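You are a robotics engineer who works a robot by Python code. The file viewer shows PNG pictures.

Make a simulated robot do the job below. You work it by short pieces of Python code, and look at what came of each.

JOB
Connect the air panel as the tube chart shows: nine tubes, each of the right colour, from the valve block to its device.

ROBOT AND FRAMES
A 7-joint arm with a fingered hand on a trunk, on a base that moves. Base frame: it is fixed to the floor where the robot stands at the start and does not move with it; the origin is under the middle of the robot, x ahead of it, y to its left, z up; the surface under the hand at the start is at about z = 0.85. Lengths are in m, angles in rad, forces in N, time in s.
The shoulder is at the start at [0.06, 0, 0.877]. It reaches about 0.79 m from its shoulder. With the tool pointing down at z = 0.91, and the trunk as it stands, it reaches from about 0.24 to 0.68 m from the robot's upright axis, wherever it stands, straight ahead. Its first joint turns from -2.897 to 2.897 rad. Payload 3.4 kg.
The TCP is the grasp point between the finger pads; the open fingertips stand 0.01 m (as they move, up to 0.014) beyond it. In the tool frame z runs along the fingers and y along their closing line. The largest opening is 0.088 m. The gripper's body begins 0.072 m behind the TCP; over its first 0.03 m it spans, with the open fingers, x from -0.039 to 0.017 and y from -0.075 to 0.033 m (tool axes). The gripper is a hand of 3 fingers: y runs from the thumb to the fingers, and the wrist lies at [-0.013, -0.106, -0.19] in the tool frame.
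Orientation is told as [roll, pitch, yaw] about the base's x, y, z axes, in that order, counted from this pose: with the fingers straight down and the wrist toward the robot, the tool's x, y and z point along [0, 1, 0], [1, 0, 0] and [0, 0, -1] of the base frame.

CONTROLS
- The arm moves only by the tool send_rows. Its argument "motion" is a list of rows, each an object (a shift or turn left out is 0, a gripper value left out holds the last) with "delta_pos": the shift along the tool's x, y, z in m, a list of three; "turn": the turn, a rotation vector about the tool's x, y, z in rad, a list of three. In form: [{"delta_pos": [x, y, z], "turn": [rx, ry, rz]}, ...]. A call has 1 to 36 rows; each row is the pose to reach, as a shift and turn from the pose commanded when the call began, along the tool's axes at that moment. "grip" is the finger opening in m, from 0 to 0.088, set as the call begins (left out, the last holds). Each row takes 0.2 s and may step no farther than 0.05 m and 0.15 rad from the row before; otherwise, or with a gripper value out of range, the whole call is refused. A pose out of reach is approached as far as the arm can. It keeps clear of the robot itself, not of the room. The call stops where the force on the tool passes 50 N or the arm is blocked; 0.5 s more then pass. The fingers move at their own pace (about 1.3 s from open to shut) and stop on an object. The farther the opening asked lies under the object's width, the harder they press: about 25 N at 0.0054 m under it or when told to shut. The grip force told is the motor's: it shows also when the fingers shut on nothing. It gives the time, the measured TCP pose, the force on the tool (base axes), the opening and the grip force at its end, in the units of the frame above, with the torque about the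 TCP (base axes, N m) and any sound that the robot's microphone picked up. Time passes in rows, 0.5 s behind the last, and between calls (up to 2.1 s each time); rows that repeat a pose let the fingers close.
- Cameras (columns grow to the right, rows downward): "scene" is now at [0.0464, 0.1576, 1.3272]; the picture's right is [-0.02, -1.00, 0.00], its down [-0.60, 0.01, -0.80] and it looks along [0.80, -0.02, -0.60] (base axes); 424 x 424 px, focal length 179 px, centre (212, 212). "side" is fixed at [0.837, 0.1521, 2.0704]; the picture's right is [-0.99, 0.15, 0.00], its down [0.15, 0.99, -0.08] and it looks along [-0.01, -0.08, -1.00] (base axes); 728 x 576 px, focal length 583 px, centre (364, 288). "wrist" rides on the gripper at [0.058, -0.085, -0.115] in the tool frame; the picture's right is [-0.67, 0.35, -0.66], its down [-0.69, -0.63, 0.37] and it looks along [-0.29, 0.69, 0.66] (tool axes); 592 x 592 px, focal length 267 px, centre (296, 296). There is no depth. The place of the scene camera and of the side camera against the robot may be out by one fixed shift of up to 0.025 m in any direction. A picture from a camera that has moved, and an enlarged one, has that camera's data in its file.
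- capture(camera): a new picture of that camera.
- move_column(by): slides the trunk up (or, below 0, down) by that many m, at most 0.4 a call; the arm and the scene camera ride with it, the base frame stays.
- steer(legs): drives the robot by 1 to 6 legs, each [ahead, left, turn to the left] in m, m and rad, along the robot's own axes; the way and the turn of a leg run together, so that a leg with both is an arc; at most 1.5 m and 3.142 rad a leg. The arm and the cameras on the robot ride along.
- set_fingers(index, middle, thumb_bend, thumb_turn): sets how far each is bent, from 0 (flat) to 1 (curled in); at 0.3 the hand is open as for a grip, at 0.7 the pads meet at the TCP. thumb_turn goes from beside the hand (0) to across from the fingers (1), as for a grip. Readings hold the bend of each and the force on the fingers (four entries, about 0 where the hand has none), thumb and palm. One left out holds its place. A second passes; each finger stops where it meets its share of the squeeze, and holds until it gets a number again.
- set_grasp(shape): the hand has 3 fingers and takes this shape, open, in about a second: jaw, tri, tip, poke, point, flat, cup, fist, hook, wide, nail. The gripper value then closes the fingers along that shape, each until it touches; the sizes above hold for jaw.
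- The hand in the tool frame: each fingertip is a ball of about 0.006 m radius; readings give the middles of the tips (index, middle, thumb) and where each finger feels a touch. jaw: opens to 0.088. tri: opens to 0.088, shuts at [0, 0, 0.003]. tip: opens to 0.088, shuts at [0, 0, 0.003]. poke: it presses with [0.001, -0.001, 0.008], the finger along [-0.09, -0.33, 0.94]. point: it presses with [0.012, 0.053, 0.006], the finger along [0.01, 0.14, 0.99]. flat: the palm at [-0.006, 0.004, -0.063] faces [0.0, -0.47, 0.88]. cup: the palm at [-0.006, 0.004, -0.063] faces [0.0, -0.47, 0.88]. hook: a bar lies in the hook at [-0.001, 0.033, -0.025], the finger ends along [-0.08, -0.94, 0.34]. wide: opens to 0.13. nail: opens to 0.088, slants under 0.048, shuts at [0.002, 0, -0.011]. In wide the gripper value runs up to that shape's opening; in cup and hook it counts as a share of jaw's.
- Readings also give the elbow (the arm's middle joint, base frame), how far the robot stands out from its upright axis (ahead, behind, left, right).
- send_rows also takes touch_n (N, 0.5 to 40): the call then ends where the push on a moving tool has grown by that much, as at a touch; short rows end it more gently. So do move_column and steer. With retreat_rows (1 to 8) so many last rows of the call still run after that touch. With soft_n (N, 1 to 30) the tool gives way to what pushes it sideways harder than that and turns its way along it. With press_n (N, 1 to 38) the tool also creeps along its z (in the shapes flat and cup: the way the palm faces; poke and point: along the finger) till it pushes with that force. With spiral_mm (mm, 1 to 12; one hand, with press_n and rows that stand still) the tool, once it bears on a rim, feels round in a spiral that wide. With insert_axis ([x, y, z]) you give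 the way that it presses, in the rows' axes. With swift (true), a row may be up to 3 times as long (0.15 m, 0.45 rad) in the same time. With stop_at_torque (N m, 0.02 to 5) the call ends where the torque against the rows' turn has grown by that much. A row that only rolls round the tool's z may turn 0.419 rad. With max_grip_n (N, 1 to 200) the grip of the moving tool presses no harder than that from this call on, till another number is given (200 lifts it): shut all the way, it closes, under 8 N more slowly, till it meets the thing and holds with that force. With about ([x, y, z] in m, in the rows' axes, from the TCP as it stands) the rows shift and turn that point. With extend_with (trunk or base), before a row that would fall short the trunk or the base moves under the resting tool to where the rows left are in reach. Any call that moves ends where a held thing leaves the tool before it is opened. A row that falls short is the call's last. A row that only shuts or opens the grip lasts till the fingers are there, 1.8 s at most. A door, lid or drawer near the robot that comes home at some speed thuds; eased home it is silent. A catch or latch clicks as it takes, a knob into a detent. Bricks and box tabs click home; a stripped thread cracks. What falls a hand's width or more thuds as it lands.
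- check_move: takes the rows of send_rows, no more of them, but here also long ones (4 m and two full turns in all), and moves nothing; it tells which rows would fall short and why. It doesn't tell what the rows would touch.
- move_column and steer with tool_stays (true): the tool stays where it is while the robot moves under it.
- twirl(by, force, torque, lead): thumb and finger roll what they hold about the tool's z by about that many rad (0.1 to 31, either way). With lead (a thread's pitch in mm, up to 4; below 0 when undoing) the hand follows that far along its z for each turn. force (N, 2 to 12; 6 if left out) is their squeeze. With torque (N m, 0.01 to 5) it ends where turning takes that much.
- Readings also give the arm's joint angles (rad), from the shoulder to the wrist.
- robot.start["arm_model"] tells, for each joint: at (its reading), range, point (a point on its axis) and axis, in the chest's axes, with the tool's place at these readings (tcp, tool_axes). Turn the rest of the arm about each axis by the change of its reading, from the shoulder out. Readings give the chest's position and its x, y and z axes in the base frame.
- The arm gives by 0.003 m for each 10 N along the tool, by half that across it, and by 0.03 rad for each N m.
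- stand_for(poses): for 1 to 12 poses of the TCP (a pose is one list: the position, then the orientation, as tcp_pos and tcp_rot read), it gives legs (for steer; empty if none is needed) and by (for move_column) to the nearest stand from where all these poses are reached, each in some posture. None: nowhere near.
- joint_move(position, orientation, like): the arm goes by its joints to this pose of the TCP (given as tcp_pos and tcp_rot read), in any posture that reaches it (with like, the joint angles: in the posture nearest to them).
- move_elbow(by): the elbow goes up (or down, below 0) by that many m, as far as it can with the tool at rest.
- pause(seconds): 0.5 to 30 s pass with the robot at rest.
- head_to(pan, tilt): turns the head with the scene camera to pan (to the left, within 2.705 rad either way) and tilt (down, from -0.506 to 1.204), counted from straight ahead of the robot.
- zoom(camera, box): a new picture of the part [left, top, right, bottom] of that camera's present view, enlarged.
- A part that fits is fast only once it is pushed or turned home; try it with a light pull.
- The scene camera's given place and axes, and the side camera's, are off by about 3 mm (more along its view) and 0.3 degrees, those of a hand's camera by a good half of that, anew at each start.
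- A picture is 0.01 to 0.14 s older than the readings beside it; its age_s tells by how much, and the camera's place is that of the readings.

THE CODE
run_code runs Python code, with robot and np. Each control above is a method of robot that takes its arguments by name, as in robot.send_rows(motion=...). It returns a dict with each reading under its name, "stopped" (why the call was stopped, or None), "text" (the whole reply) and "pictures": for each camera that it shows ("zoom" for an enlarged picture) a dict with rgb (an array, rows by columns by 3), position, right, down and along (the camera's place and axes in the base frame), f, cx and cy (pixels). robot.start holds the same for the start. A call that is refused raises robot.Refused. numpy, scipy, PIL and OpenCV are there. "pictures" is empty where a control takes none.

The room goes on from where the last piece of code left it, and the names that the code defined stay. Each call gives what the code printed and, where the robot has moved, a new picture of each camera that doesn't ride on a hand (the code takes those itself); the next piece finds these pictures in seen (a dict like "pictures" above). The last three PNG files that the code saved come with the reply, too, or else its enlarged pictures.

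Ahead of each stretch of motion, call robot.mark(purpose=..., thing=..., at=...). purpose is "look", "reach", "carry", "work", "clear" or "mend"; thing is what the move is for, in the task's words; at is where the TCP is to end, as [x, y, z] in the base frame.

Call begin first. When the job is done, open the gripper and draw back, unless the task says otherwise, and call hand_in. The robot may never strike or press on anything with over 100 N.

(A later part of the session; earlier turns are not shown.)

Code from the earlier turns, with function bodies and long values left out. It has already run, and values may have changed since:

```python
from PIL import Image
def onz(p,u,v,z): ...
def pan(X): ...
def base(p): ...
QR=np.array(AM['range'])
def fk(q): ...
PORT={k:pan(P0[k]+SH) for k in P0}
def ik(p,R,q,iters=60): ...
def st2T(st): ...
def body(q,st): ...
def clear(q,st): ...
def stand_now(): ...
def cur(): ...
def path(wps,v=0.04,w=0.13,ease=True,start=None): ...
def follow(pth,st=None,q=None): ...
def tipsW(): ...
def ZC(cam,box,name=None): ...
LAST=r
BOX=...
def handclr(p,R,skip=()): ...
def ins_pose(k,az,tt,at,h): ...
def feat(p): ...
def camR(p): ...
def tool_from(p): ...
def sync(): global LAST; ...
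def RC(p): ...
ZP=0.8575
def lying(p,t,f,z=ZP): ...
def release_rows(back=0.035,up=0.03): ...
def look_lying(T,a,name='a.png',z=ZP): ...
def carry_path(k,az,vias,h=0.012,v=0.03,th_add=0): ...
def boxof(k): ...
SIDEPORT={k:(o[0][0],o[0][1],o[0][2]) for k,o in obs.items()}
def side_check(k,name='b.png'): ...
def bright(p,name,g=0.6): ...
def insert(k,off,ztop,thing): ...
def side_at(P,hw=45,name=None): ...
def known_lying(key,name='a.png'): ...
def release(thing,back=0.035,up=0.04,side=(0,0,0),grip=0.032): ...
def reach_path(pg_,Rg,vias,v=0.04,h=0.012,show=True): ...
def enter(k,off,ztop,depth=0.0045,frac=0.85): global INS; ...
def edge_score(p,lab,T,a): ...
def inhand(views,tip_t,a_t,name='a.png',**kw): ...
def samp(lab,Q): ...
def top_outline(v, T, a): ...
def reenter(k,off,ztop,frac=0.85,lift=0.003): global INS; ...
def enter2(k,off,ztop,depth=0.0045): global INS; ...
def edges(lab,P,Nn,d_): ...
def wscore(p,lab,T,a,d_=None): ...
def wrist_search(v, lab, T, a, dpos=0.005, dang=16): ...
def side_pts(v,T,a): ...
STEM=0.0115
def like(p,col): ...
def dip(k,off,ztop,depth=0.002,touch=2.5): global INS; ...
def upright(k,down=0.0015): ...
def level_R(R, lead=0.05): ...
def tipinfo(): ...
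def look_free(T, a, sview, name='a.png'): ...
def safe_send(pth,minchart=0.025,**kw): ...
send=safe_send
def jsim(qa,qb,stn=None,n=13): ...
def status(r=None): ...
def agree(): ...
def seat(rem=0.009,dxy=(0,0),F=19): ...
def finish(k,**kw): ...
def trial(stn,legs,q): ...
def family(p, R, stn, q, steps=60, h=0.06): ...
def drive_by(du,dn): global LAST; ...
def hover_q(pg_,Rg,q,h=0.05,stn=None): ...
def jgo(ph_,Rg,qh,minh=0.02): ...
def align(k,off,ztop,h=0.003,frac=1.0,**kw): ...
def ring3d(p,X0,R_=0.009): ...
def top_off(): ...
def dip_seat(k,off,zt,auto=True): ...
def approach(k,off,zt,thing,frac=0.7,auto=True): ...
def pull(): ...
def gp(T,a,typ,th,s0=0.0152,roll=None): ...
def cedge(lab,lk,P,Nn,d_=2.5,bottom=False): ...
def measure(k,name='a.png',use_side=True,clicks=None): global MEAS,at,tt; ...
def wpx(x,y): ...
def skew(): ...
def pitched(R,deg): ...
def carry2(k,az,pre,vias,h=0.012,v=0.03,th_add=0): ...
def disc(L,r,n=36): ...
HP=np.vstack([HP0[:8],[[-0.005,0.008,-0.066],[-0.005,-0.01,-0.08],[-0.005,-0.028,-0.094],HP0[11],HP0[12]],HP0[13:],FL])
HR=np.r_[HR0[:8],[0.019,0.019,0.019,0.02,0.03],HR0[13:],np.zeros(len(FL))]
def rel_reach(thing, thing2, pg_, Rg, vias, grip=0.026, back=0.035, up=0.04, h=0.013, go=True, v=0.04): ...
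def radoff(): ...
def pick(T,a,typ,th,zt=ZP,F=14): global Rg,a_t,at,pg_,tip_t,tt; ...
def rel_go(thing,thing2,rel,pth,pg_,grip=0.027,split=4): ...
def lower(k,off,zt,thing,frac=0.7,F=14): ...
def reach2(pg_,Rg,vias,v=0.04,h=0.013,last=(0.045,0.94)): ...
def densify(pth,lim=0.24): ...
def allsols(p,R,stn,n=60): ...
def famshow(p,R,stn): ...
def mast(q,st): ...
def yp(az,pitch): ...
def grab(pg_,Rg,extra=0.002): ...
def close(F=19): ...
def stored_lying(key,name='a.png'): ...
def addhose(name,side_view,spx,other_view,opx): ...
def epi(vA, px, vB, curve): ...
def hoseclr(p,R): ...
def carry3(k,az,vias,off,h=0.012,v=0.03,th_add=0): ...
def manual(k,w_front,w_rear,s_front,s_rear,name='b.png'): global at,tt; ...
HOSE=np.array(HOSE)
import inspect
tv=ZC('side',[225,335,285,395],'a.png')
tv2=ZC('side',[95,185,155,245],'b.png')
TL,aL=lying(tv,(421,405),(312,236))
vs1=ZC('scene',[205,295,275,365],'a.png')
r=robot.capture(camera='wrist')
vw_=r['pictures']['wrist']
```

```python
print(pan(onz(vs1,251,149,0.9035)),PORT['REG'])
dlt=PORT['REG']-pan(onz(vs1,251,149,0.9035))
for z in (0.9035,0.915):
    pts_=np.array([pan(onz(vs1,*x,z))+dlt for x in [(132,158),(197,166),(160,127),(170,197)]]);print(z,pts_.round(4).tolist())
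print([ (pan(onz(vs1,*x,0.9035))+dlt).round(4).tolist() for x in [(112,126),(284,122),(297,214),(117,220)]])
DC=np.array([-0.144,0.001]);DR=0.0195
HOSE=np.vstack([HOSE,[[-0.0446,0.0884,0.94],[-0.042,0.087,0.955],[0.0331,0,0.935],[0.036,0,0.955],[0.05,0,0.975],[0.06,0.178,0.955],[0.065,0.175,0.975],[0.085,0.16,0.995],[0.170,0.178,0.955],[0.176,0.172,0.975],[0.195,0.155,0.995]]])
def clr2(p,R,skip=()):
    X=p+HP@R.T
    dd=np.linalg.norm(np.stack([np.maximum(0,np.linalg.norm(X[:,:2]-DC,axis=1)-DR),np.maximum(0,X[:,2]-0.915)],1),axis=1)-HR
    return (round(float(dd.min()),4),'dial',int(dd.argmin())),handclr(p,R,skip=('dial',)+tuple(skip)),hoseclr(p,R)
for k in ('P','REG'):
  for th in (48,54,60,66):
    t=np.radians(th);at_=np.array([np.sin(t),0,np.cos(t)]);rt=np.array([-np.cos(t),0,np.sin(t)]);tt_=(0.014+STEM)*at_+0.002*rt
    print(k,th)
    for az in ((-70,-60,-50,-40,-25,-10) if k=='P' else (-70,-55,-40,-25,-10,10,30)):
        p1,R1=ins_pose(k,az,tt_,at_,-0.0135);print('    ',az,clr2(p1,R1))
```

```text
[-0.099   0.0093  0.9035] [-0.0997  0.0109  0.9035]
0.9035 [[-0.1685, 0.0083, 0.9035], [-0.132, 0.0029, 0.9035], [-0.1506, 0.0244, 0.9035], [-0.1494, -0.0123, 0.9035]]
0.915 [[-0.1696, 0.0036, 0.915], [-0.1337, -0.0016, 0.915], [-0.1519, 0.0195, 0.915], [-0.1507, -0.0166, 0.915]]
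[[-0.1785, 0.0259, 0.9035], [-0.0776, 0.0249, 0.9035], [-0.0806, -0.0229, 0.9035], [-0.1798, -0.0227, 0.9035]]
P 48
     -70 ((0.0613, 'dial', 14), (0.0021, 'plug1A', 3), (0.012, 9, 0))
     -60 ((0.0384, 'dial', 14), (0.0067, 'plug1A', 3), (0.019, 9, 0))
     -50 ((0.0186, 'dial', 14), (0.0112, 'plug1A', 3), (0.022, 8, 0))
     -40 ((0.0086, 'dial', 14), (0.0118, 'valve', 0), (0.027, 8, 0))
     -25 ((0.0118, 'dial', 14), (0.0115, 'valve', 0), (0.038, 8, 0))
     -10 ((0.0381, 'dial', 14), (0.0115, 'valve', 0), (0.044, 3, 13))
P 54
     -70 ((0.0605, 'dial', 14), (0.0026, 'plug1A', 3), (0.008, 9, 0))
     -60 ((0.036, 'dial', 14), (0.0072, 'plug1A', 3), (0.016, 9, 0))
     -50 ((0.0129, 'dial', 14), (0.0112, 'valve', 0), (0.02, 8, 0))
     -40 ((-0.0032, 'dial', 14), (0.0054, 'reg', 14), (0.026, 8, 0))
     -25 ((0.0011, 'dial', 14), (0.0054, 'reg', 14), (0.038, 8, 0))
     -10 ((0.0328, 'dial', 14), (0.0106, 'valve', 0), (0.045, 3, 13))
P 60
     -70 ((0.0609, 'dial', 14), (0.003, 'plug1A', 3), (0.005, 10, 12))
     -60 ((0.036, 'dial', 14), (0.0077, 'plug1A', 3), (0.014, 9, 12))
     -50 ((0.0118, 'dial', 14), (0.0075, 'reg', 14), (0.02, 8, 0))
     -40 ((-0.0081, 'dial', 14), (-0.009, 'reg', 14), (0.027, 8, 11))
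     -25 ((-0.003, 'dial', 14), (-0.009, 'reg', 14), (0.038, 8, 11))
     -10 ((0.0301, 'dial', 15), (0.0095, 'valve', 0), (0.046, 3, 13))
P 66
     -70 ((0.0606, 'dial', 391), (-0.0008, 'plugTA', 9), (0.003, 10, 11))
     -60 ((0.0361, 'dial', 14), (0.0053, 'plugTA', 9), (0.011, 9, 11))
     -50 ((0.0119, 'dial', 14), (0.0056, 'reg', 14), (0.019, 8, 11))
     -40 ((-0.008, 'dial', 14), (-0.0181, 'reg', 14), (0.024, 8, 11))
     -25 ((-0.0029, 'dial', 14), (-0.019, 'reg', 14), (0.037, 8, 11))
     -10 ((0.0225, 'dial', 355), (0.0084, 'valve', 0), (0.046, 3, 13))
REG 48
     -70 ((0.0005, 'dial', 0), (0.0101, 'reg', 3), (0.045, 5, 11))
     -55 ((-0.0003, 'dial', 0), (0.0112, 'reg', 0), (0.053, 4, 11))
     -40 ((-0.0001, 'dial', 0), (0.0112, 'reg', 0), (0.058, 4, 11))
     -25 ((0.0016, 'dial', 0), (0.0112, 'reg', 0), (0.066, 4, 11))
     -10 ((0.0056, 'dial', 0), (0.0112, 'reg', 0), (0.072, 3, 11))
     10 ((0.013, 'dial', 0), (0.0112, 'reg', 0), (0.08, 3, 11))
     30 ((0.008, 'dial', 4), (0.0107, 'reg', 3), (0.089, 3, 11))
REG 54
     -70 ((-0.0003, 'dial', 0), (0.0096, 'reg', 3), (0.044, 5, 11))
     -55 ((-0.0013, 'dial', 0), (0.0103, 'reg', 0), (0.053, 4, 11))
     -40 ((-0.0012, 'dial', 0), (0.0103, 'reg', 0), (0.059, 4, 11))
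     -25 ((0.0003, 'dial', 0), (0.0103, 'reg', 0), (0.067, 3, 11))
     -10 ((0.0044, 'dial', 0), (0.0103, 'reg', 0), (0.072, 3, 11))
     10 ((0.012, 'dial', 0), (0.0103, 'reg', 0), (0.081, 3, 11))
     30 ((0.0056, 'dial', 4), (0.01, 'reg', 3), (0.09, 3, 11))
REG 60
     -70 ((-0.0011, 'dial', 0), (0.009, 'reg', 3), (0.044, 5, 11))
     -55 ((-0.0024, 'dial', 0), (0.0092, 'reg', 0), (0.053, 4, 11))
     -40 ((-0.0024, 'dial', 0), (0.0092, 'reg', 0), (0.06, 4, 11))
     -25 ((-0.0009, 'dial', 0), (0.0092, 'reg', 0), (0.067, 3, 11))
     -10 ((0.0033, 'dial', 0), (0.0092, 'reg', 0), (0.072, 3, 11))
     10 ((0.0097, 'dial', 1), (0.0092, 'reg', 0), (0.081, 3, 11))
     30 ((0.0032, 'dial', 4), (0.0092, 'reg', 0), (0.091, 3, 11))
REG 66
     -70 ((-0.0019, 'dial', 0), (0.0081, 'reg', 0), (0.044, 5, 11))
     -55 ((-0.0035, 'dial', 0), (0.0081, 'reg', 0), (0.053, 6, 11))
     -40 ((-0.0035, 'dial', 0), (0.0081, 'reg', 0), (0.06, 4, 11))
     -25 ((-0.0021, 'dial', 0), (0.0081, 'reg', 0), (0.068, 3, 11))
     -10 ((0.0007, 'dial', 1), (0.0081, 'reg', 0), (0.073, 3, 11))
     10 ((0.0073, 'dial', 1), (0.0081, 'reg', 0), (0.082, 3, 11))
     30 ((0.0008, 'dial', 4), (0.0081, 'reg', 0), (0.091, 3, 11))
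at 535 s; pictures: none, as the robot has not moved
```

```python
DC=np.array([-0.1505,0.001]);DR=0.019
BOX['dial']=(-0.170,-0.132,-0.018,0.02,0.915);BOX['reg']=(-0.18,-0.078,-0.024,0.026,0.9033)
def mk(th,r0=0.002):
    t=np.radians(th);at_=np.array([np.sin(t),0,np.cos(t)]);rt=np.array([-np.cos(t),0,np.sin(t)]);return (0.014+STEM)*at_+r0*rt,at_
for az in (-55,-40,-25,-10):
    print(az,clr2(*ins_pose('REG',az,*mk(54),-0.0135)))
st=stand_now()
pgy,Rgy,_,_=gp(TL,aL,'B',52,s0=0.0145)
print('grasp',pgy,clr2(pgy,Rgy),'wrist',pgy+Rgy@[-0.013,-0.106,-0.19])
for S_ in [(-0.085,-0.319),(-0.07,-0.285),(-0.06,-0.262)]:
    stn=(S_[0],S_[1],st[2],st[3]);print('=== y_L');famshow(pgy,Rgy,stn)
```

```text
-55 ((0.002, 'dial', 0), (0.0102, 'reg', 3), (0.053, 4, 11))
-40 ((0.0025, 'dial', 0), (0.0103, 'reg', 0), (0.059, 4, 11))
-25 ((0.0055, 'dial', 0), (0.0103, 'reg', 0), (0.067, 3, 11))
-10 ((0.0074, 'dial', 1), (0.0103, 'reg', 0), (0.072, 3, 11))
grasp [0.0791 0.3389 0.8602] ((0.318, 'dial', 14), (0.0229, 'plugPB', 13), (0.013, 13, 20)) wrist [0.1923 0.2201 1.0037]
=== y_L
[-0.085 -0.319] 39
   [ 0.17  1.87 -1.81  0.63  2.82  1.34 -0.59] mast 0.127 chart 0.068 [-0.01 -0.02  1.05]
   [ 0.16  1.77 -1.52  0.63  2.55  1.31 -0.67] mast 0.127 chart 0.067 [-0.01 -0.01  1.07]
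   [ 0.18  1.67 -1.24  0.63  2.28  1.25 -0.74] mast 0.127 chart 0.064 [-0.   -0.01  1.08]
   [ 0.23  1.58 -0.95  0.63  2.    1.17 -0.79] mast 0.127 chart 0.057 [ 0.01 -0.01  1.1 ]
   [ 0.3   1.51 -0.67  0.63  1.72  1.09 -0.82] mast 0.127 chart 0.048 [ 0.02 -0.02  1.11]
   [ 0.39  1.46 -0.38  0.63  1.44  1.01 -0.82] mast 0.127 chart 0.035 [ 0.03 -0.02  1.12]
   [ 0.48  1.43 -0.1   0.63  1.15  0.93 -0.79] mast 0.127 chart 0.021 [ 0.04 -0.03  1.12]
   [ 0.57  1.44  0.17  0.63  0.86  0.87 -0.74] mast 0.127 chart 0.010 [ 0.06 -0.04  1.12]
   [ 0.66  1.46  0.43  0.63  0.55  0.82 -0.66] mast 0.127 chart -0.001 [ 0.07 -0.04  1.12]
   [ 0.73  1.51  0.68  0.63  0.24  0.79 -0.57] mast 0.127 chart -0.008 [ 0.08 -0.05  1.11]
   [ 0.79  1.57  0.92  0.63 -0.07  0.78 -0.47] mast 0.127 chart -0.013 [ 0.08 -0.06  1.1 ]
   [ 0.84  1.64  1.16  0.63 -0.39  0.8  -0.37] mast 0.127 chart -0.015 [ 0.09 -0.06  1.09]
   [ 0.86  1.73  1.41  0.63 -0.7   0.84 -0.28] mast 0.127 chart -0.013 [ 0.09 -0.07  1.07]
   [ 0.86  1.82  1.66  0.63 -1.01  0.9  -0.21] mast 0.127 chart -0.009 [ 0.09 -0.07  1.06]
   [ 0.84  1.91  1.94  0.63 -1.3   0.97 -0.17] mast 0.127 chart -0.001 [ 0.08 -0.07  1.04]

   [ 0.27  2.03 -2.35  0.63  0.16 -1.36  2.7 ] mast 0.127 chart 0.061 [ 0.01 -0.03  1.03]
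   [ 0.2   1.95 -2.05  0.63 -0.1  -1.36  2.62] mast 0.127 chart 0.066 [-0.   -0.02  1.04]
   [ 0.17  1.85 -1.76  0.63 -0.37 -1.34  2.53] mast 0.127 chart 0.068 [-0.01 -0.02  1.05]
   [ 0.17  1.75 -1.47  0.63 -0.64 -1.3   2.46] mast 0.127 chart 0.067 [-0.01 -0.01  1.07]
   [ 0.19  1.65 -1.18  0.63 -0.92 -1.23  2.39] mast 0.127 chart 0.063 [-0.   -0.01  1.09]
   [ 0.24  1.56 -0.9   0.63 -1.2  -1.16  2.34] mast 0.127 chart 0.056 [ 0.01 -0.01  1.1 ]
   [ 0.32  1.49 -0.61  0.63 -1.47 -1.08  2.32] mast 0.127 chart 0.045 [ 0.02 -0.02  1.11]
   [ 0.4   1.45 -0.33  0.63 -1.75 -0.99  2.33] mast 0.127 chart 0.032 [ 0.03 -0.02  1.12]
   [ 0.5   1.43 -0.05  0.63 -2.04 -0.92  2.36] mast 0.127 chart 0.019 [ 0.05 -0.03  1.12]
   [ 0.59  1.44  0.22  0.63 -2.34 -0.86  2.42] mast 0.127 chart 0.007 [ 0.06 -0.04  1.12]
   [ 0.67  1.47  0.48  0.63 -2.65 -0.81  2.5 ] mast 0.127 chart -0.002 [ 0.07 -0.04  1.11]

=== y_L
[-0.07  -0.285] 46
   [-0.06  1.93 -1.72  1.06  2.83  1.52 -0.67] mast 0.127 chart 0.091 [-0.05  0.02  1.03]
   [-0.07  1.78 -1.48  1.06  2.59  1.47 -0.79] mast 0.127 chart 0.091 [-0.05  0.03  1.06]
   [-0.03  1.61 -1.23  1.06  2.34  1.38 -0.9 ] mast 0.127 chart 0.087 [-0.04  0.04  1.1 ]
   [ 0.04  1.47 -0.97  1.06  2.09  1.27 -0.99] mast 0.127 chart 0.078 [-0.03  0.03  1.13]
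   [ 0.15  1.35 -0.71  1.06  1.84  1.14 -1.04] mast 0.127 chart 0.064 [-0.01  0.03  1.15]
   [ 0.29  1.26 -0.43  1.06  1.6   1.01 -1.06] mast 0.127 chart 0.044 [0.02 0.02 1.17]
   [ 0.43  1.22 -0.16  1.06  1.36  0.89 -1.05] mast 0.127 chart 0.024 [0.05 0.   1.18]
   [ 0.58  1.22  0.11  1.06  1.09  0.78 -1.  ] mast 0.127 chart 0.002 [ 0.07 -0.01  1.18]
   [ 0.72  1.25  0.35  1.06  0.81  0.69 -0.9 ] mast 0.127 chart -0.018 [ 0.09 -0.02  1.17]
   [ 0.83  1.3   0.57  1.06  0.51  0.63 -0.77] mast 0.127 chart -0.033 [ 0.11 -0.04  1.16]
   [ 0.92  1.37  0.77  1.06  0.19  0.59 -0.61] mast 0.127 chart -0.037 [ 0.13 -0.05  1.15]
   [ 0.99  1.45  0.95  1.06 -0.13  0.59 -0.44] mast 0.127 chart -0.039 [ 0.14 -0.06  1.13]
   [ 1.05  1.55  1.13  1.06 -0.45  0.62 -0.28] mast 0.127 chart -0.044 [ 0.14 -0.07  1.11]
   [ 1.09  1.67  1.32  1.06 -0.76  0.68 -0.13] mast 0.127 chart -0.045 [ 0.15 -0.08  1.08]
   [ 1.11  1.81  1.53  1.06 -1.07  0.77 -0.03] mast 0.127 chart -0.041 [ 0.14 -0.08  1.06]

   [-0.04  2.03 -1.89  1.06 -0.15 -1.54  2.56] mast 0.127 chart 0.089 [-0.04  0.01  1.01]
   [-0.07  1.87 -1.63  1.06 -0.4  -1.51  2.43] mast 0.127 chart 0.091 [-0.05  0.03  1.04]
   [-0.06  1.71 -1.38  1.06 -0.66 -1.44  2.3 ] mast 0.127 chart 0.091 [-0.05  0.03  1.08]
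   [-0.01  1.55 -1.12  1.06 -0.91 -1.34  2.2 ] mast 0.127 chart 0.084 [-0.04  0.04  1.11]
   [ 0.08  1.41 -0.86  1.06 -1.16 -1.22  2.13] mast 0.127 chart 0.074 [-0.02  0.03  1.14]
   [ 0.2   1.31 -0.59  1.06 -1.4  -1.09  2.09] mast 0.127 chart 0.056 [0.   0.02 1.16]
   [ 0.35  1.24 -0.32  1.06 -1.64 -0.96  2.08] mast 0.127 chart 0.036 [0.03 0.01 1.17]
   [ 0.5   1.21 -0.04  1.06 -1.89 -0.84  2.11] mast 0.127 chart 0.016 [ 0.06 -0.    1.18]
   [ 0.64  1.22  0.21  1.06 -2.16 -0.74  2.18] mast 0.127 chart -0.007 [ 0.08 -0.02  1.18]
   [ 0.77  1.27  0.45  1.06 -2.46 -0.66  2.29] mast 0.127 chart -0.026 [ 0.1  -0.03  1.17]
   [ 0.87  1.33  0.66  1.06 -2.76 -0.61  2.44] mast 0.127 chart -0.036 [ 0.12 -0.04  1.16]

=== y_L
[-0.06  -0.262] 39
   [-0.17  1.95 -1.67  1.25  2.83  1.6  -0.71] mast 0.127 chart 0.091 [-0.07  0.04  1.03]
   [-0.17  1.76 -1.44  1.25  2.59  1.54 -0.85] mast 0.127 chart 0.091 [-0.07  0.06  1.07]
   [-0.12  1.58 -1.21  1.25  2.34  1.44 -0.98] mast 0.127 chart 0.087 [-0.06  0.06  1.11]
   [-0.04  1.41 -0.97  1.25  2.11  1.31 -1.08] mast 0.127 chart 0.080 [-0.04  0.06  1.14]
   [ 0.09  1.27 -0.71  1.25  1.88  1.16 -1.15] mast 0.127 chart 0.067 [-0.01  0.05  1.17]
   [ 0.25  1.18 -0.44  1.25  1.66  1.02 -1.18] mast 0.127 chart 0.049 [0.02 0.04 1.19]
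   [ 0.42  1.13 -0.17  1.25  1.44  0.88 -1.18] mast 0.127 chart 0.026 [0.05 0.02 1.2 ]
   [ 0.59  1.12  0.09  1.25  1.2   0.75 -1.13] mast 0.127 chart 0.004 [0.08 0.01 1.2 ]
   [ 0.75  1.15  0.34  1.25  0.93  0.64 -1.04] mast 0.127 chart -0.017 [ 0.11 -0.01  1.2 ]
   [ 0.87  1.21  0.55  1.25  0.64  0.56 -0.9 ] mast 0.127 chart -0.034 [ 0.13 -0.03  1.18]
   [ 0.98  1.28  0.73  1.25  0.33  0.52 -0.72] mast 0.127 chart -0.045 [ 0.14 -0.04  1.17]
   [ 1.06  1.36  0.89  1.25  0.01  0.5  -0.53] mast 0.127 chart -0.053 [ 0.16 -0.05  1.15]
   [ 1.12  1.45  1.04  1.25 -0.31  0.51 -0.34] mast 0.127 chart -0.056 [ 0.16 -0.06  1.13]
   [ 1.17  1.56  1.19  1.25 -0.63  0.56 -0.15] mast 0.127 chart -0.054 [ 0.17 -0.07  1.11]
   [ 1.22  1.7   1.36  1.25 -0.94  0.64 -0.  ] mast 0.127 chart -0.050 [ 0.17 -0.08  1.08]
   [ 1.23  1.86  1.56  1.25 -1.23  0.77  0.09] mast 0.127 chart -0.051 [ 0.17 -0.09  1.04]

   [-0.16  2.03 -1.77  1.25 -0.2  -1.62  2.5 ] mast 0.127 chart 0.089 [-0.06  0.04  1.01]
   [-0.18  1.84 -1.54  1.25 -0.45 -1.57  2.35] mast 0.127 chart 0.091 [-0.07  0.05  1.05]
   [-0.15  1.65 -1.31  1.25 -0.7  -1.48  2.21] mast 0.127 chart 0.089 [-0.06  0.06  1.09]
   [-0.08  1.48 -1.07  1.25 -0.94 -1.36  2.1 ] mast 0.127 chart 0.084 [-0.05  0.06  1.13]
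   [ 0.03  1.32 -0.82  1.25 -1.17 -1.23  2.02] mast 0.127 chart 0.073 [-0.02  0.06  1.16]
   [ 0.18  1.21 -0.56  1.25 -1.39 -1.08  1.97] mast 0.127 chart 0.057 [0.01 0.04 1.18]
   [ 0.34  1.14 -0.29  1.25 -1.61 -0.94  1.96] mast 0.127 chart 0.035 [0.04 0.03 1.2 ]
   [ 0.52  1.12 -0.01  1.25 -1.84 -0.8   1.99] mast 0.127 chart 0.013 [0.07 0.01 1.2 ]
   [ 0.68  1.13  0.24  1.25 -2.09 -0.68  2.06] mast 0.127 chart -0.009 [ 0.09 -0.    1.2 ]
   [ 0.82  1.18  0.47  1.25 -2.37 -0.59  2.18] mast 0.127 chart -0.028 [ 0.12 -0.02  1.19]
   [ 0.94  1.25  0.66  1.25 -2.68 -0.53  2.34] mast 0.127 chart -0.041 [ 0.14 -0.03  1.18]
at 535 s; pictures: none, as the robot has not moved
```

```python
def famshort(p,R,stn,sgs=(1,)):
    ss=allsols(p,R,stn,40)
    for sg in sgs:
        s2=[q for q in ss if q[5]*sg>0 and q[1]>-0.5 and abs(q[0])<2]
        if not s2: print('   none');continue
        qa=max(s2,key=lambda q:body(q,stn)[2][3][2]);fam=family(p,R,stn,qa)
        fam=[q for q in fam if abs(q[2])<1.1]
        for q in fam[::max(1,len(fam)//4)]: print('  ',q.round(2),'mast %.3f chart %.3f'%(mast(q,stn),clear(q,stn)),body(q,stn)[2][3].round(2))
print(QR.round(2).tolist())
for S_ in [(-0.07,-0.285),(-0.06,-0.262)]:
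    stn=(S_[0],S_[1],st[2],st[3]);print('=====',S_)
    print('P');famshort(*ins_pose('P',-55,*mk(60),-0.0135),stn)
    for az in (-35,-20): print('REG',az);famshort(*ins_pose('REG',az,*mk(52),-0.0135),stn)
    print('tail');pp,RRr,_,_=gp(np.array([-0.16,0.29,ZP]),np.array([np.cos(2.25),np.sin(2.25),0]),'B',52);famshort(pp,RRr,stn,(1,-1))
```

```text
[[-2.86, 2.86], [-1.47, 2.06], [-2.57, 2.57], [0.03, 2.57], [-2.86, 2.86], [-2.01, 2.01], [-3.0, 3.0]]
===== (-0.07, -0.285)
P
   [-1.43  1.3  -1.09  2.15  0.19  1.01  0.75] mast 0.088 chart 0.121 [-0.32 -0.16  1.17]
   [-1.11  0.91 -0.75  2.16 -0.37  1.05  1.23] mast 0.117 chart 0.121 [-0.25 -0.1   1.26]
   [-0.59  0.71 -0.23  2.16 -0.77  1.25  1.57] mast 0.127 chart 0.121 [-0.17 -0.06  1.3 ]
   [ 0.    0.74  0.37  2.16 -1.06  1.52  1.78] mast 0.127 chart 0.110 [-0.08 -0.03  1.29]
   [ 0.52  1.04  0.9   2.16 -1.36  1.92  1.93] mast 0.127 chart 0.038 [ 0.03 -0.01  1.23]
REG -35
   [-1.79  1.1  -1.09  2.21  0.07  0.97  0.9 ] mast 0.035 chart 0.121 [-0.31 -0.25  1.22]
   [-1.41  0.72 -0.68  2.21 -0.49  1.05  1.39] mast 0.090 chart 0.121 [-0.25 -0.17  1.3 ]
   [-0.8   0.57 -0.06  2.21 -0.84  1.26  1.68] mast 0.126 chart 0.121 [-0.19 -0.1   1.32]
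   [-0.16  0.68  0.6   2.21 -1.1   1.53  1.87] mast 0.127 chart 0.121 [-0.12 -0.04  1.3 ]
   [ 0.3   1.09  1.09  2.21 -1.41  1.98  2.01] mast 0.127 chart 0.073 [-0.03  0.01  1.23]
REG -20
   [-1.96  1.04 -1.1   2.36 -0.04  0.76  0.92] mast 0.004 chart 0.121 [-0.3  -0.28  1.24]
   [-1.6   0.68 -0.75  2.36 -0.63  0.9   1.43] mast 0.066 chart 0.121 [-0.25 -0.2   1.31]
   [-0.98  0.51 -0.15  2.36 -0.98  1.14  1.7 ] mast 0.120 chart 0.121 [-0.19 -0.13  1.33]
   [-0.32  0.57  0.52  2.36 -1.21  1.4   1.84] mast 0.127 chart 0.121 [-0.13 -0.07  1.32]
   [ 0.23  0.96  1.04  2.36 -1.5   1.85  1.94] mast 0.127 chart 0.089 [-0.05 -0.    1.26]
tail
   [-0.77  0.87 -0.56  2.05 -2.83  0.42 -1.81] mast 0.127 chart 0.121 [-0.2  -0.05  1.27]
   [-0.55  0.79 -0.33  2.05 -2.66  0.48 -2.14] mast 0.127 chart 0.121 [-0.17 -0.04  1.28]
   [-0.26  0.76 -0.03  2.05 -2.54  0.57 -2.44] mast 0.127 chart 0.121 [-0.12 -0.03  1.29]
   [ 0.06  0.79  0.3   2.05 -2.48  0.69 -2.7 ] mast 0.127 chart 0.102 [-0.07 -0.02  1.28]
   [ 0.36  0.9   0.62  2.05 -2.47  0.82 -2.95] mast 0.127 chart 0.066 [-0.01 -0.01  1.26]
   [-1.25  1.36 -1.09  2.05 -0.49 -0.48  2.69] mast 0.107 chart 0.121 [-0.3  -0.11  1.16]
   [-0.97  1.   -0.77  2.05  0.04 -0.39  1.78] mast 0.124 chart 0.121 [-0.24 -0.07  1.24]
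   [-0.51  0.78 -0.29  2.05  0.51 -0.49  0.95] mast 0.127 chart 0.121 [-0.16 -0.04  1.28]
   [ 0.17  0.82  0.42  2.05  0.68 -0.74  0.35] mast 0.127 chart 0.090 [-0.04 -0.01  1.27]
   [ 0.75  1.28  1.04  2.05  0.58 -1.09 -0.24] mast 0.127 chart -0.011 [ 0.08 -0.02  1.18]
===== (-0.06, -0.262)
P
   [-1.53  1.3  -1.09  2.23  0.25  1.03  0.75] mast 0.075 chart 0.103 [-0.31 -0.16  1.17]
   [-1.18  0.88 -0.74  2.23 -0.34  1.05  1.27] mast 0.112 chart 0.103 [-0.25 -0.1   1.27]
   [-0.61  0.68 -0.19  2.23 -0.75  1.25  1.63] mast 0.127 chart 0.103 [-0.16 -0.04  1.3 ]
   [ 0.03  0.73  0.45  2.23 -1.04  1.53  1.86] mast 0.127 chart 0.096 [-0.07 -0.    1.29]
   [ 0.56  1.1   0.97  2.23 -1.35  1.98  2.03] mast 0.127 chart 0.028 [0.05 0.02 1.22]
REG -35
   [-1.88  1.07 -1.09  2.25  0.09  1.    0.94] mast 0.019 chart 0.103 [-0.29 -0.24  1.23]
   [-1.48  0.69 -0.67  2.25 -0.45  1.08  1.42] mast 0.081 chart 0.103 [-0.24 -0.16  1.3 ]
   [-0.86  0.55 -0.04  2.25 -0.78  1.27  1.72] mast 0.125 chart 0.103 [-0.18 -0.09  1.32]
   [-0.22  0.66  0.61  2.25 -1.04  1.53  1.92] mast 0.127 chart 0.103 [-0.12 -0.03  1.31]
   [ 0.25  1.09  1.1   2.25 -1.34  1.98  2.1 ] mast 0.127 chart 0.072 [-0.03  0.04  1.23]
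REG -20
   [-2.06  1.03 -1.1   2.39  0.01  0.82  0.94] mast -0.015 chart 0.103 [-0.28 -0.28  1.24]
   [-1.68  0.66 -0.74  2.39 -0.57  0.94  1.45] mast 0.054 chart 0.103 [-0.24 -0.2   1.31]
   [-1.06  0.49 -0.13  2.39 -0.91  1.16  1.73] mast 0.116 chart 0.103 [-0.19 -0.12  1.33]
   [-0.39  0.57  0.53  2.39 -1.14  1.41  1.89] mast 0.127 chart 0.103 [-0.14 -0.06  1.32]
   [ 0.16  0.95  1.05  2.39 -1.42  1.85  2.02] mast 0.127 chart 0.085 [-0.05  0.02  1.26]
tail
   [-0.9   0.87 -0.63  2.13 -2.83  0.44 -1.72] mast 0.126 chart 0.103 [-0.22 -0.05  1.27]
   [-0.65  0.77 -0.37  2.13 -2.64  0.51 -2.09] mast 0.127 chart 0.103 [-0.17 -0.03  1.28]
   [-0.31  0.72 -0.03  2.13 -2.52  0.62 -2.41] mast 0.127 chart 0.103 [-0.12 -0.01  1.29]
   [ 0.05  0.76  0.33  2.13 -2.47  0.75 -2.68] mast 0.127 chart 0.091 [-0.06  0.    1.29]
   [ 0.39  0.9   0.68  2.13 -2.47  0.91 -2.94] mast 0.127 chart 0.056 [0.01 0.01 1.26]
   [-1.35  1.36 -1.09  2.13 -0.45 -0.49  2.7 ] mast 0.098 chart 0.103 [-0.3  -0.11  1.16]
   [-1.05  0.97 -0.78  2.13  0.11 -0.41  1.74] mast 0.121 chart 0.103 [-0.24 -0.07  1.25]
   [-0.52  0.74 -0.24  2.13  0.56 -0.55  0.91] mast 0.127 chart 0.103 [-0.15 -0.02  1.29]
   [ 0.23  0.82  0.52  2.13  0.68 -0.83  0.33] mast 0.127 chart 0.074 [-0.02  0.01  1.28]
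at 535 s; pictures: none, as the robot has not moved
```

```python
S1=(-0.062,-0.265,st[2],st[3])
pgy,Rgy,tip_t,a_t=gp(TL,aL,'B',53,s0=0.0145)
c0,Rc=st2T(S1)
qg,ok=ik(Rc.T@(pgy-c0),Rc.T@Rgy,np.array([0.0,1.36,-0.9,1.25,-1.1,-1.27,2.04]));print(qg.round(2),ok,clear(qg,S1))
def armhose(q,stn):
    X,r,pts=body(q,stn);l=np.linspace(0,1,25)[:,None];Xf=pts[3]+l*(pts[5]-pts[3]);D=np.linalg.norm(Xf[:,None]-HOSE[None],axis=2)-0.045;i,j=np.unravel_index(D.argmin(),D.shape);return round(float(D.min()),3),int(i),int(j)
print('forearm-hose',armhose(qg,S1))
for q in family(pgy,Rgy,S1,qg)[::4]:
    if abs(q[2])<1.2: print(q.round(2),round(clear(q,S1),3),armhose(q,S1))
ph_,qh=hover_q(pgy,Rgy,qg,0.07,S1);print(ph_,qh.round(2))
rel,st0,pb_=release_rows(0.035,0.05)
R=st0[1]
pe=np.array([0.025,0.215,1.02])
pthB=rel+path([(pb_,R),(pe,R)],v=0.028,start=st0);f=follow(pthB);print(len(pthB),pb_,f[-1][0].round(2),all(x[1] for x in f))
qa=f[-1][0]
jsim(qa,qh,S1)
for s in np.linspace(0,1,7):
    qq=qa+(qh-qa)*s;t,Rt,_,_=fk(qq);print((Rc@t+c0).round(3),handclr(Rc@t+c0,Rc@Rt),hoseclr(Rc@t+c0,Rc@Rt),armhose(qq,S1))
```

```text
[-0.01  1.37 -0.91  1.24 -1.11 -1.25  2.05] True 0.0792376312201056
forearm-hose (0.01, 22, 20)
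[-0.09  1.51 -1.12  1.24 -0.91 -1.37  2.12] 0.086 (0.007, 18, 9)
[-0.04  1.41 -0.98  1.24 -1.04 -1.29  2.07] 0.082 (0.01, 22, 20)
[ 0.03  1.33 -0.83  1.24 -1.17 -1.21  2.03] 0.075 (0.011, 22, 20)
[ 0.11  1.26 -0.68  1.24 -1.3  -1.13  2.  ] 0.066 (0.011, 23, 20)
[ 0.19  1.2  -0.53  1.24 -1.43 -1.05  1.98] 0.056 (0.012, 23, 20)
[ 0.29  1.16 -0.37  1.24 -1.55 -0.97  1.97] 0.043 (0.012, 23, 20)
[ 0.39  1.13 -0.22  1.24 -1.68 -0.89  1.97] 0.031 (0.012, 23, 20)
[ 0.48  1.12 -0.06  1.24 -1.81 -0.81  1.99] 0.018 (0.012, 23, 20)
[ 0.58  1.12  0.09  1.24 -1.95 -0.74  2.02] 0.005 (0.011, 21, 21)
[ 0.67  1.14  0.23  1.24 -2.1  -0.68  2.07] -0.007 (0.009, 21, 21)
[ 0.75  1.16  0.36  1.24 -2.26 -0.62  2.13] -0.018 (0.008, 21, 21)
[ 0.83  1.19  0.49  1.24 -2.43 -0.58  2.21] -0.027 (0.006, 21, 21)
[ 0.89  1.23  0.6   1.24 -2.6  -0.54  2.3 ] -0.035 (0.004, 20, 21)
[ 0.95  1.27  0.7   1.24 -2.78 -0.52  2.41] -0.041 (0.002, 20, 21)
[0.0881 0.3379 0.9422] [-0.04  1.21 -1.    1.29 -1.21 -1.34  2.15]
9 [0.0372 0.1976 0.9968] [-0.2   0.83 -0.06  1.3  -1.09  1.42  0.98] True
  chart [0.105 0.102 0.098 0.094 0.089 0.085 0.08 ] hand -0.010 tcp box [0.048 0.269 0.924] [0.13  0.422 1.02 ]
[0.048 0.269 1.02 ] (0.1017, 'plugPA', 0) (0.097, 0, 17) (0.216, 15, 0)
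[0.093 0.336 0.975] (0.0612, 'wall', 5) (0.132, 1, 17) (0.178, 22, 17)
[0.121 0.388 0.947] (0.0184, 'wall', 4) (0.133, 13, 17) (0.132, 22, 17)
[0.13  0.418 0.931] (-0.0065, 'wall', 4) (0.102, 13, 17) (0.099, 21, 18)
[0.123 0.419 0.924] (-0.0068, 'wall', 3) (0.082, 13, 9) (0.077, 20, 18)
[0.107 0.391 0.926] (0.0184, 'wall', 4) (0.077, 13, 9) (0.073, 22, 9)
[0.088 0.338 0.942] (0.0661, 'wall', 4) (0.068, 13, 21) (0.068, 23, 21)
at 535 s; pictures: none, as the robot has not moved
```

```python
def posik(q,pdes,stn,n=40):
    c0,Rc=st2T(stn);pl=Rc.T@(pdes-c0);q=q.copy()
    for i in range(n):
        t,Rt,pts,ax=fk(q);e=pl-t
        if np.linalg.norm(e)<1e-4: break
        J=np.cross(ax,t-pts).T[:,:4];q[:4]+=J.T@np.linalg.solve(J@J.T+1e-3*np.eye(3),e)
    t,Rt,_,_=fk(q);return q,Rc@t+c0,Rc@Rt
f=follow(rel+path([(pb_,R)],v=0.028,start=st0));qb=f[-1][0];print(qb.round(2))
for s_ in (0.3,0.4,0.5):
  for pe in ([0.035,0.215,1.02],[0.03,0.225,1.04]):
    qm,pm,Rm=posik(qb+(qh-qb)*s_,np.array(pe),st)
    pthB=rel+path([(pb_,R),(pm,Rm)],v=0.028,start=st0);f=follow(pthB)
    print(s_,pe,len(pthB),qm.round(2),f[-1][0].round(2),'hand',min(handclr(*x) for x in pthB[5:]),'hose',min(hoseclr(*x) for x in pthB[5:]),'maxdq %.2f'%np.abs(np.diff([x[0] for x in f],axis=0)).max())
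    jsim(f[-1][0],qh,S1)
```

```text
[-0.19  0.8  -0.07  1.43 -1.11  1.36  1.07]
0.3 [0.035, 0.215, 1.02] 13 [-0.34  0.36 -0.4   1.93 -1.14  0.55  1.39] [-0.06  0.34 -0.08  1.93 -1.26  0.63  1.45] hand (0.0477, 'plugPA', 3) hose (0.04, 3, 17) maxdq 0.13
  chart [0.106 0.103 0.096 0.089 0.084 0.081 0.08 ] hand 0.039 tcp box [0.058 0.268 0.942] [0.116 0.373 1.02 ]
0.3 [0.03, 0.225, 1.04] 13 [-0.35  0.33 -0.4   1.91 -1.14  0.55  1.39] [-0.06  0.31 -0.08  1.91 -1.25  0.62  1.44] hand (0.0502, 'plugPA', 3) hose (0.042, 3, 17) maxdq 0.13
  chart [0.106 0.104 0.097 0.09  0.085 0.081 0.08 ] hand 0.035 tcp box [0.053 0.278 0.942] [0.114 0.377 1.04 ]
0.4 [0.035, 0.215, 1.02] 15 [-0.36  0.29 -0.52  2.02 -1.15  0.28  1.5 ] [ 0.01  0.26 -0.12  2.02 -1.3   0.36  1.59] hand (0.0473, 'plugPA', 3) hose (0.04, 3, 17) maxdq 0.14
  chart [0.106 0.102 0.094 0.087 0.082 0.08  0.08 ] hand 0.051 tcp box [0.058 0.269 0.942] [0.117 0.361 1.02 ]
0.4 [0.03, 0.225, 1.04] 15 [-0.37  0.26 -0.52  2.01 -1.15  0.28  1.5 ] [ 0.    0.23 -0.11  2.01 -1.3   0.35  1.59] hand (0.0492, 'plugPA', 3) hose (0.041, 3, 17) maxdq 0.15
  chart [0.106 0.103 0.096 0.088 0.082 0.08  0.08 ] hand 0.047 tcp box [0.053 0.279 0.942] [0.115 0.365 1.04 ]
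0.5 [0.035, 0.215, 1.02] 17 [-0.36  0.26 -0.63  2.09 -1.16  0.01  1.61] [-0.02  0.22 -0.26  2.09 -1.54  0.09  1.93] hand (0.0467, 'plugPA', 3) hose (0.039, 3, 17) maxdq 0.23
  chart [0.106 0.103 0.096 0.088 0.083 0.08  0.08 ] hand 0.062 tcp box [0.058 0.269 0.942] [0.113 0.346 1.02 ]
0.5 [0.03, 0.225, 1.04] 17 [-0.37  0.23 -0.63  2.07 -1.16  0.01  1.61] [-0.04  0.2  -0.27  2.07 -1.53  0.08  1.93] hand (0.0481, 'plugPA', 3) hose (0.04, 3, 17) maxdq 0.25
  chart [0.106 0.104 0.097 0.089 0.083 0.08  0.08 ] hand 0.060 tcp box [0.053 0.279 0.942] [0.11  0.349 1.04 ]
at 535 s; pictures: none, as the robot has not moved
```

```python
qm,pm,Rm=posik(qb+(qh-qb)*0.4,np.array([0.035,0.215,1.02]),st)
pthB=rel+path([(pb_,R),(pm,Rm)],v=0.028,start=st0)
robot.mark(purpose='clear',thing='blue tube end at PUSHER A',at=list(base(pm)))
send(pthB,grip=0.028)
robot.mark(purpose='reach',thing='yellow tube, left end',at=list(base(pgy)))
drive_by(S1[0]-st[0],S1[1]-st[1])
stn=stand_now();c0,Rc=st2T(stn)
qg,ok=ik(Rc.T@(pgy-c0),Rc.T@Rgy,qg);ph_,qh=hover_q(pgy,Rgy,qg,0.055,stn);print(ok,qh.round(2),ph_)
jgo(ph_,Rgy,qh,0.035)
print(armhose(np.array(LAST['joint angles']),stn))
w=robot.capture(camera='wrist');Image.fromarray(w['pictures']['wrist']['rgb']).save('b.png')
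```

```text
t 538.5 | tcp [0.0343 0.2136 1.0201] F [-0.8 -0.1  0. ] w 0.027 gf 0.1 q [ 0.02  0.26 -0.1   2.03 -1.34  0.37  1.62] chest 1.121 clr 0.141
t 539.7 | tcp [0.0575 0.2681 1.0189] F [-0.  -0.9  1. ] w 0.027 gf 0.0 q [ 0.02  0.26 -0.1   2.03 -1.34  0.37  1.62] chest 1.119 clr 0.105
stand [-0.061 -0.264 -0.003  0.243]
True [-0.03  1.24 -0.99  1.29 -1.19 -1.32  2.13] [0.0881 0.3379 0.9272]
  chart [0.105 0.101 0.093 0.085 0.08  0.079 0.079] hand 0.052 tcp box [0.056 0.27  0.927] [0.116 0.359 1.019]
t 543.1 | tcp [0.0883 0.339  0.9318] F [ 0.4  0.7 -0.2] w 0.027 gf 0.1 q [-0.04  1.25 -1.02  1.28 -1.17 -1.35  2.15] chest 1.118 clr 0.081
(0.061, 23, 21)
at 543 s; pictures: scene, side, b.png
```

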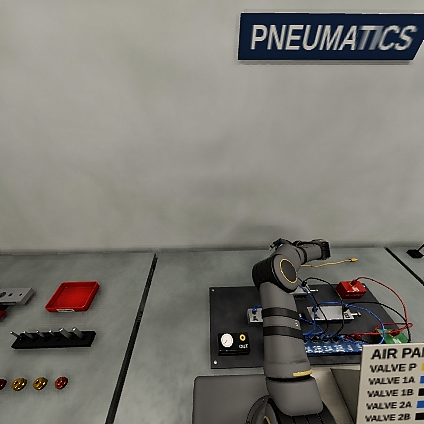

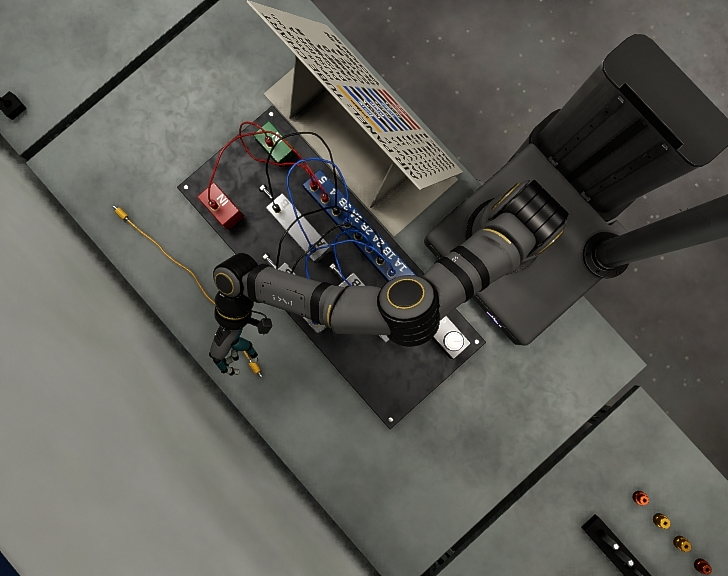

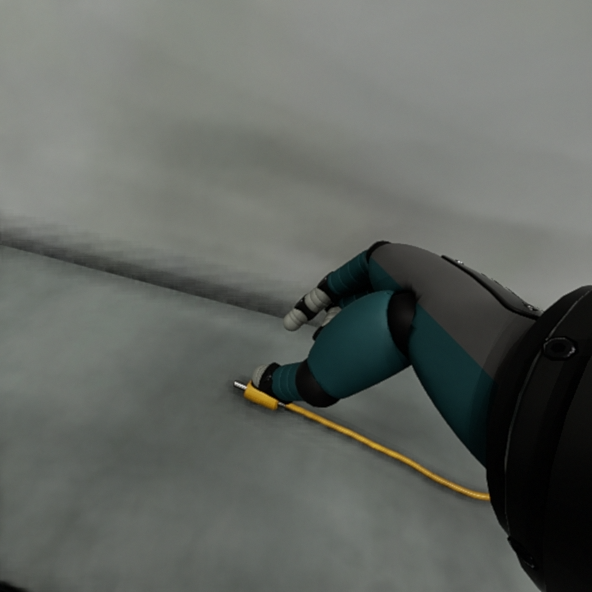

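```python
T,a=TL,aL
pth=path([(pgy+[0,0,0.013],Rgy)],v=0.025)
send(pth+[pth[-1]],grip=0.027)
Tw,aw=look_lying(T,a)
print(armhose(np.array(LAST['joint angles']),stn),[pan(x) for x in tipsW()])
```

```text
t 545.3 | tcp [0.0801 0.3377 0.8729] F [0.6 0.6 0.2] w 0.0262 gf 0.0 q [-0.02  1.35 -0.94  1.26 -1.11 -1.28  2.07] chest 1.118 clr 0.081
wrist fit [0.0543 0.3415 0.8574] d [ 0.0009 -0.0005 -0.0001] az 173.1 [-0.9927  0.1204  0.0023]
(0.02, 23, 20) [array([0.0794, 0.3573, 0.8684]), array([0.1085, 0.3315, 0.8999]), array([0.0753, 0.3179, 0.8701])]
at 545 s; pictures: scene, side, a.png
```

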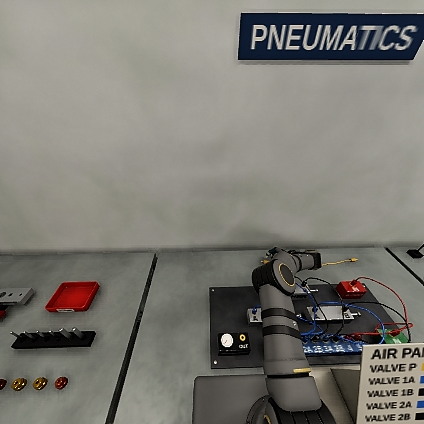

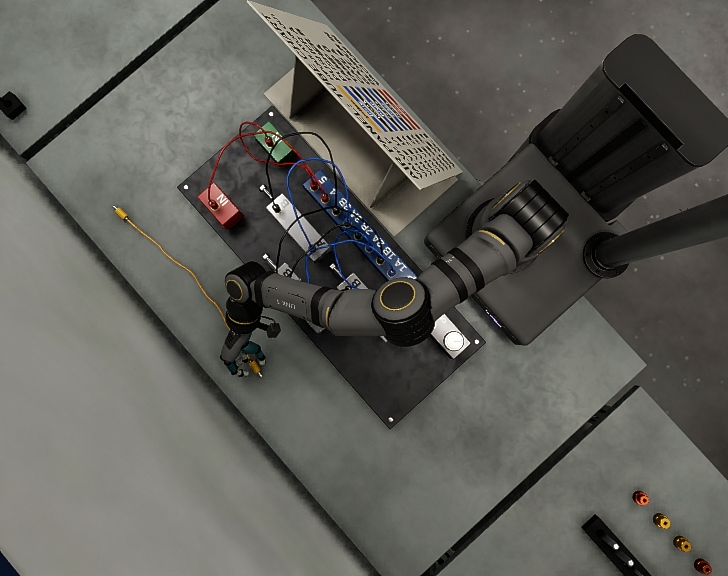

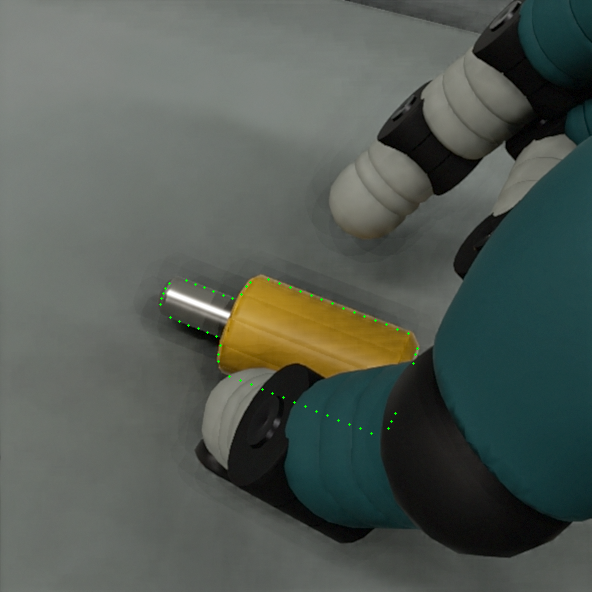

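```python
T=0.3*T+0.7*Tw
pg_,Rg,tip_t,a_t=gp(T,a,'B',53,s0=0.0145)
grab(pg_,Rg,0.0013)
print(LAST.get('finger forces'))
if np.mean(tipsW()[[0,2]][:,2])<ZP+0.0008:
    r=close(14);v=ZC('wrist',[225,305,325,405]);tt,at=inhand([v],tip_t,a_t);d,s=skew();o=radoff()
```

```text
t 546.6 | tcp [0.0784 0.3399 0.8602] F [-0.  -0.2 -0.4] w 0.0262 gf 0.0 q [-0.01  1.38 -0.92  1.23 -1.09 -1.27  2.06] chest 1.118 clr 0.079
tips z [np.float64(0.8562), np.float64(0.8579)]
[0.2, 0.1, 0.0, 0.1, 0.1, 0.0]
t 548.5 | tcp [0.0784 0.3399 0.8602] F [ 0.3  0.1 -0.3] w 0.011 gf 6.1 q [-0.01  1.38 -0.92  1.23 -1.09 -1.26  2.06] chest 1.118 clr 0.079
   > mean force: [0.06, -0.06, 0.21]
[[-0.0001, 0.0107, 0.0022], [-0.0061, -0.0031, -0.0468], [0.0006, -0.0119, 0.0035]]
score 11.3 tip_t [0.0187 0.0008 0.0171] a_t [0.762  0.0262 0.6471] theta 49.7 tip(panel) [0.0556 0.3438 0.8575] axis [-0.9873  0.1506 -0.0513]
tip distance 0.0226 radial skew -0.0005 axial 0.0014 gf 6.1 touch [[0.0013, 0.0069, 0.0032], None, [-0.0003, -0.0086, 0.0023]]
radial offset -0.0010 tips z [0.8578 0.8576]
at 549 s; pictures: scene, side, a.png
```

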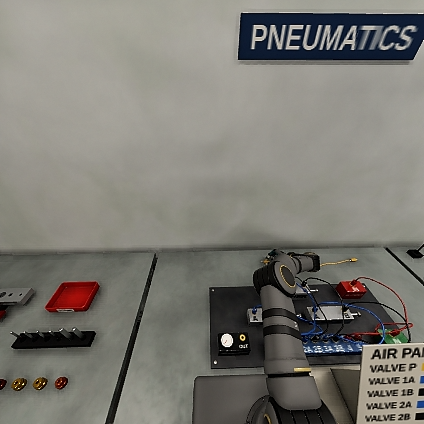

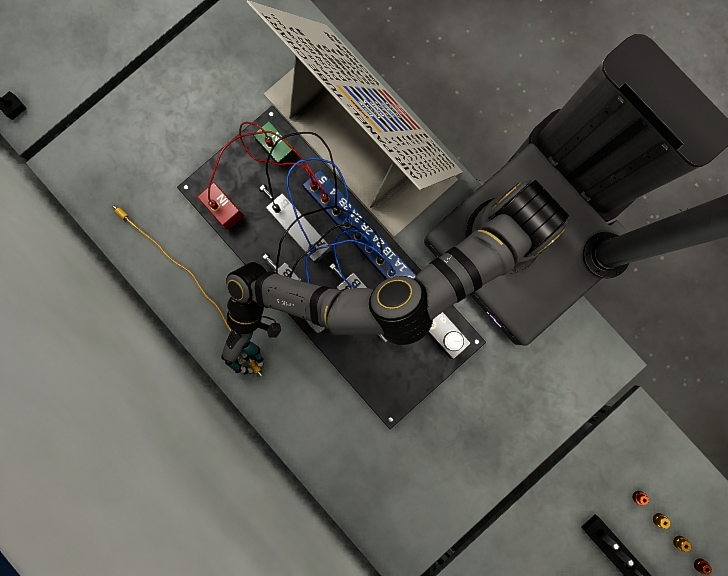

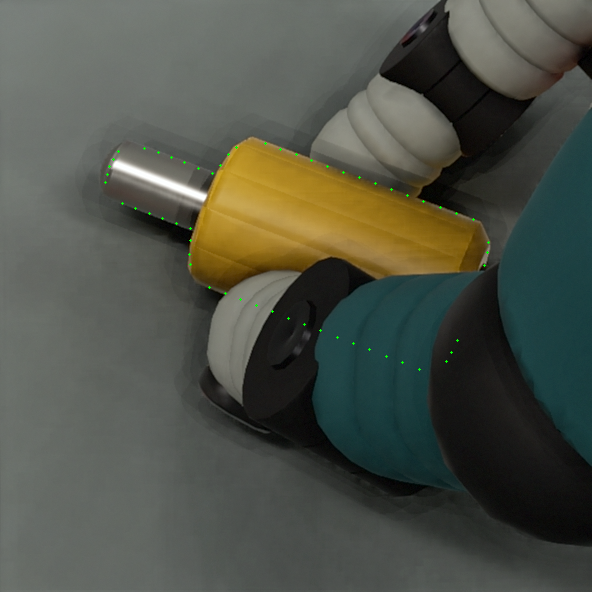

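```python
p,R=cur()
def showp(pth,q=None):
    f=follow(pth,q=q);qs=np.array([x[0] for x in f])
    for x,y in zip(pth[::2],f[::2]): print(x[0].round(3),y[0].round(2),y[1],'%.3f'%y[2],'mast %.3f'%mast(y[0],stand_now()))
    print(len(pth),'ok',all(x[1] for x in f),'maxdq %.2f'%np.abs(np.diff(qs,axis=0)).max(),'hand',min(handclr(*x) for x in pth[1:]),'last',qs[-1].round(2));return qs
wps=[(p+[-0.004,0,0.04],R),(np.array([-0.02,0.335,1.0]),yp(168,48)),(np.array([-0.13,0.33,1.17]),yp(155,42)),(np.array([-0.19,0.325,1.36]),yp(142,36))]
pthU=path(wps,v=0.035);qs=showp(pthU)
```

```text
[0.08  0.34  0.876] [-0.02  1.34 -0.94  1.26 -1.11 -1.28  2.07] True 0.080 mast 0.127
[0.055 0.339 0.936] [-0.14  1.18 -0.99  1.42 -1.16 -1.3   2.13] True 0.091 mast 0.127
[0.003 0.336 0.977] [-0.33  1.03 -1.04  1.61 -1.17 -1.25  2.18] True 0.103 mast 0.127
[-0.041  0.334  1.027] [-0.53  0.87 -1.12  1.74 -1.21 -1.15  2.29] True 0.104 mast 0.127
[-0.08   0.332  1.081] [-0.75  0.73 -1.23  1.81 -1.29 -1.02  2.45] True 0.104 mast 0.127
[-0.114  0.331  1.138] [-0.98  0.62 -1.38  1.82 -1.43 -0.89  2.68] True 0.104 mast 0.127
[-0.142  0.329  1.198] [-1.2   0.57 -1.56  1.77 -1.59 -0.81  2.97] True 0.104 mast 0.120
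[-0.165  0.328  1.26 ] [-1.28  0.77 -1.81  1.65 -1.57 -0.97  2.97] False 0.104 mast 0.111
[-0.183  0.326  1.324] [-1.22  0.88 -1.97  1.46 -1.57 -1.11  2.97] False 0.104 mast 0.113
[-0.19   0.325  1.36 ] [-1.15  0.9  -2.04  1.33 -1.57 -1.19  2.97] False 0.104 mast 0.118
19 ok False maxdq 0.15 hand (0.0644, 'wall', 4) last [-1.15  0.9  -2.04  1.33 -1.57 -1.19  2.97]
at 549 s; pictures: none, as the robot has not moved
```

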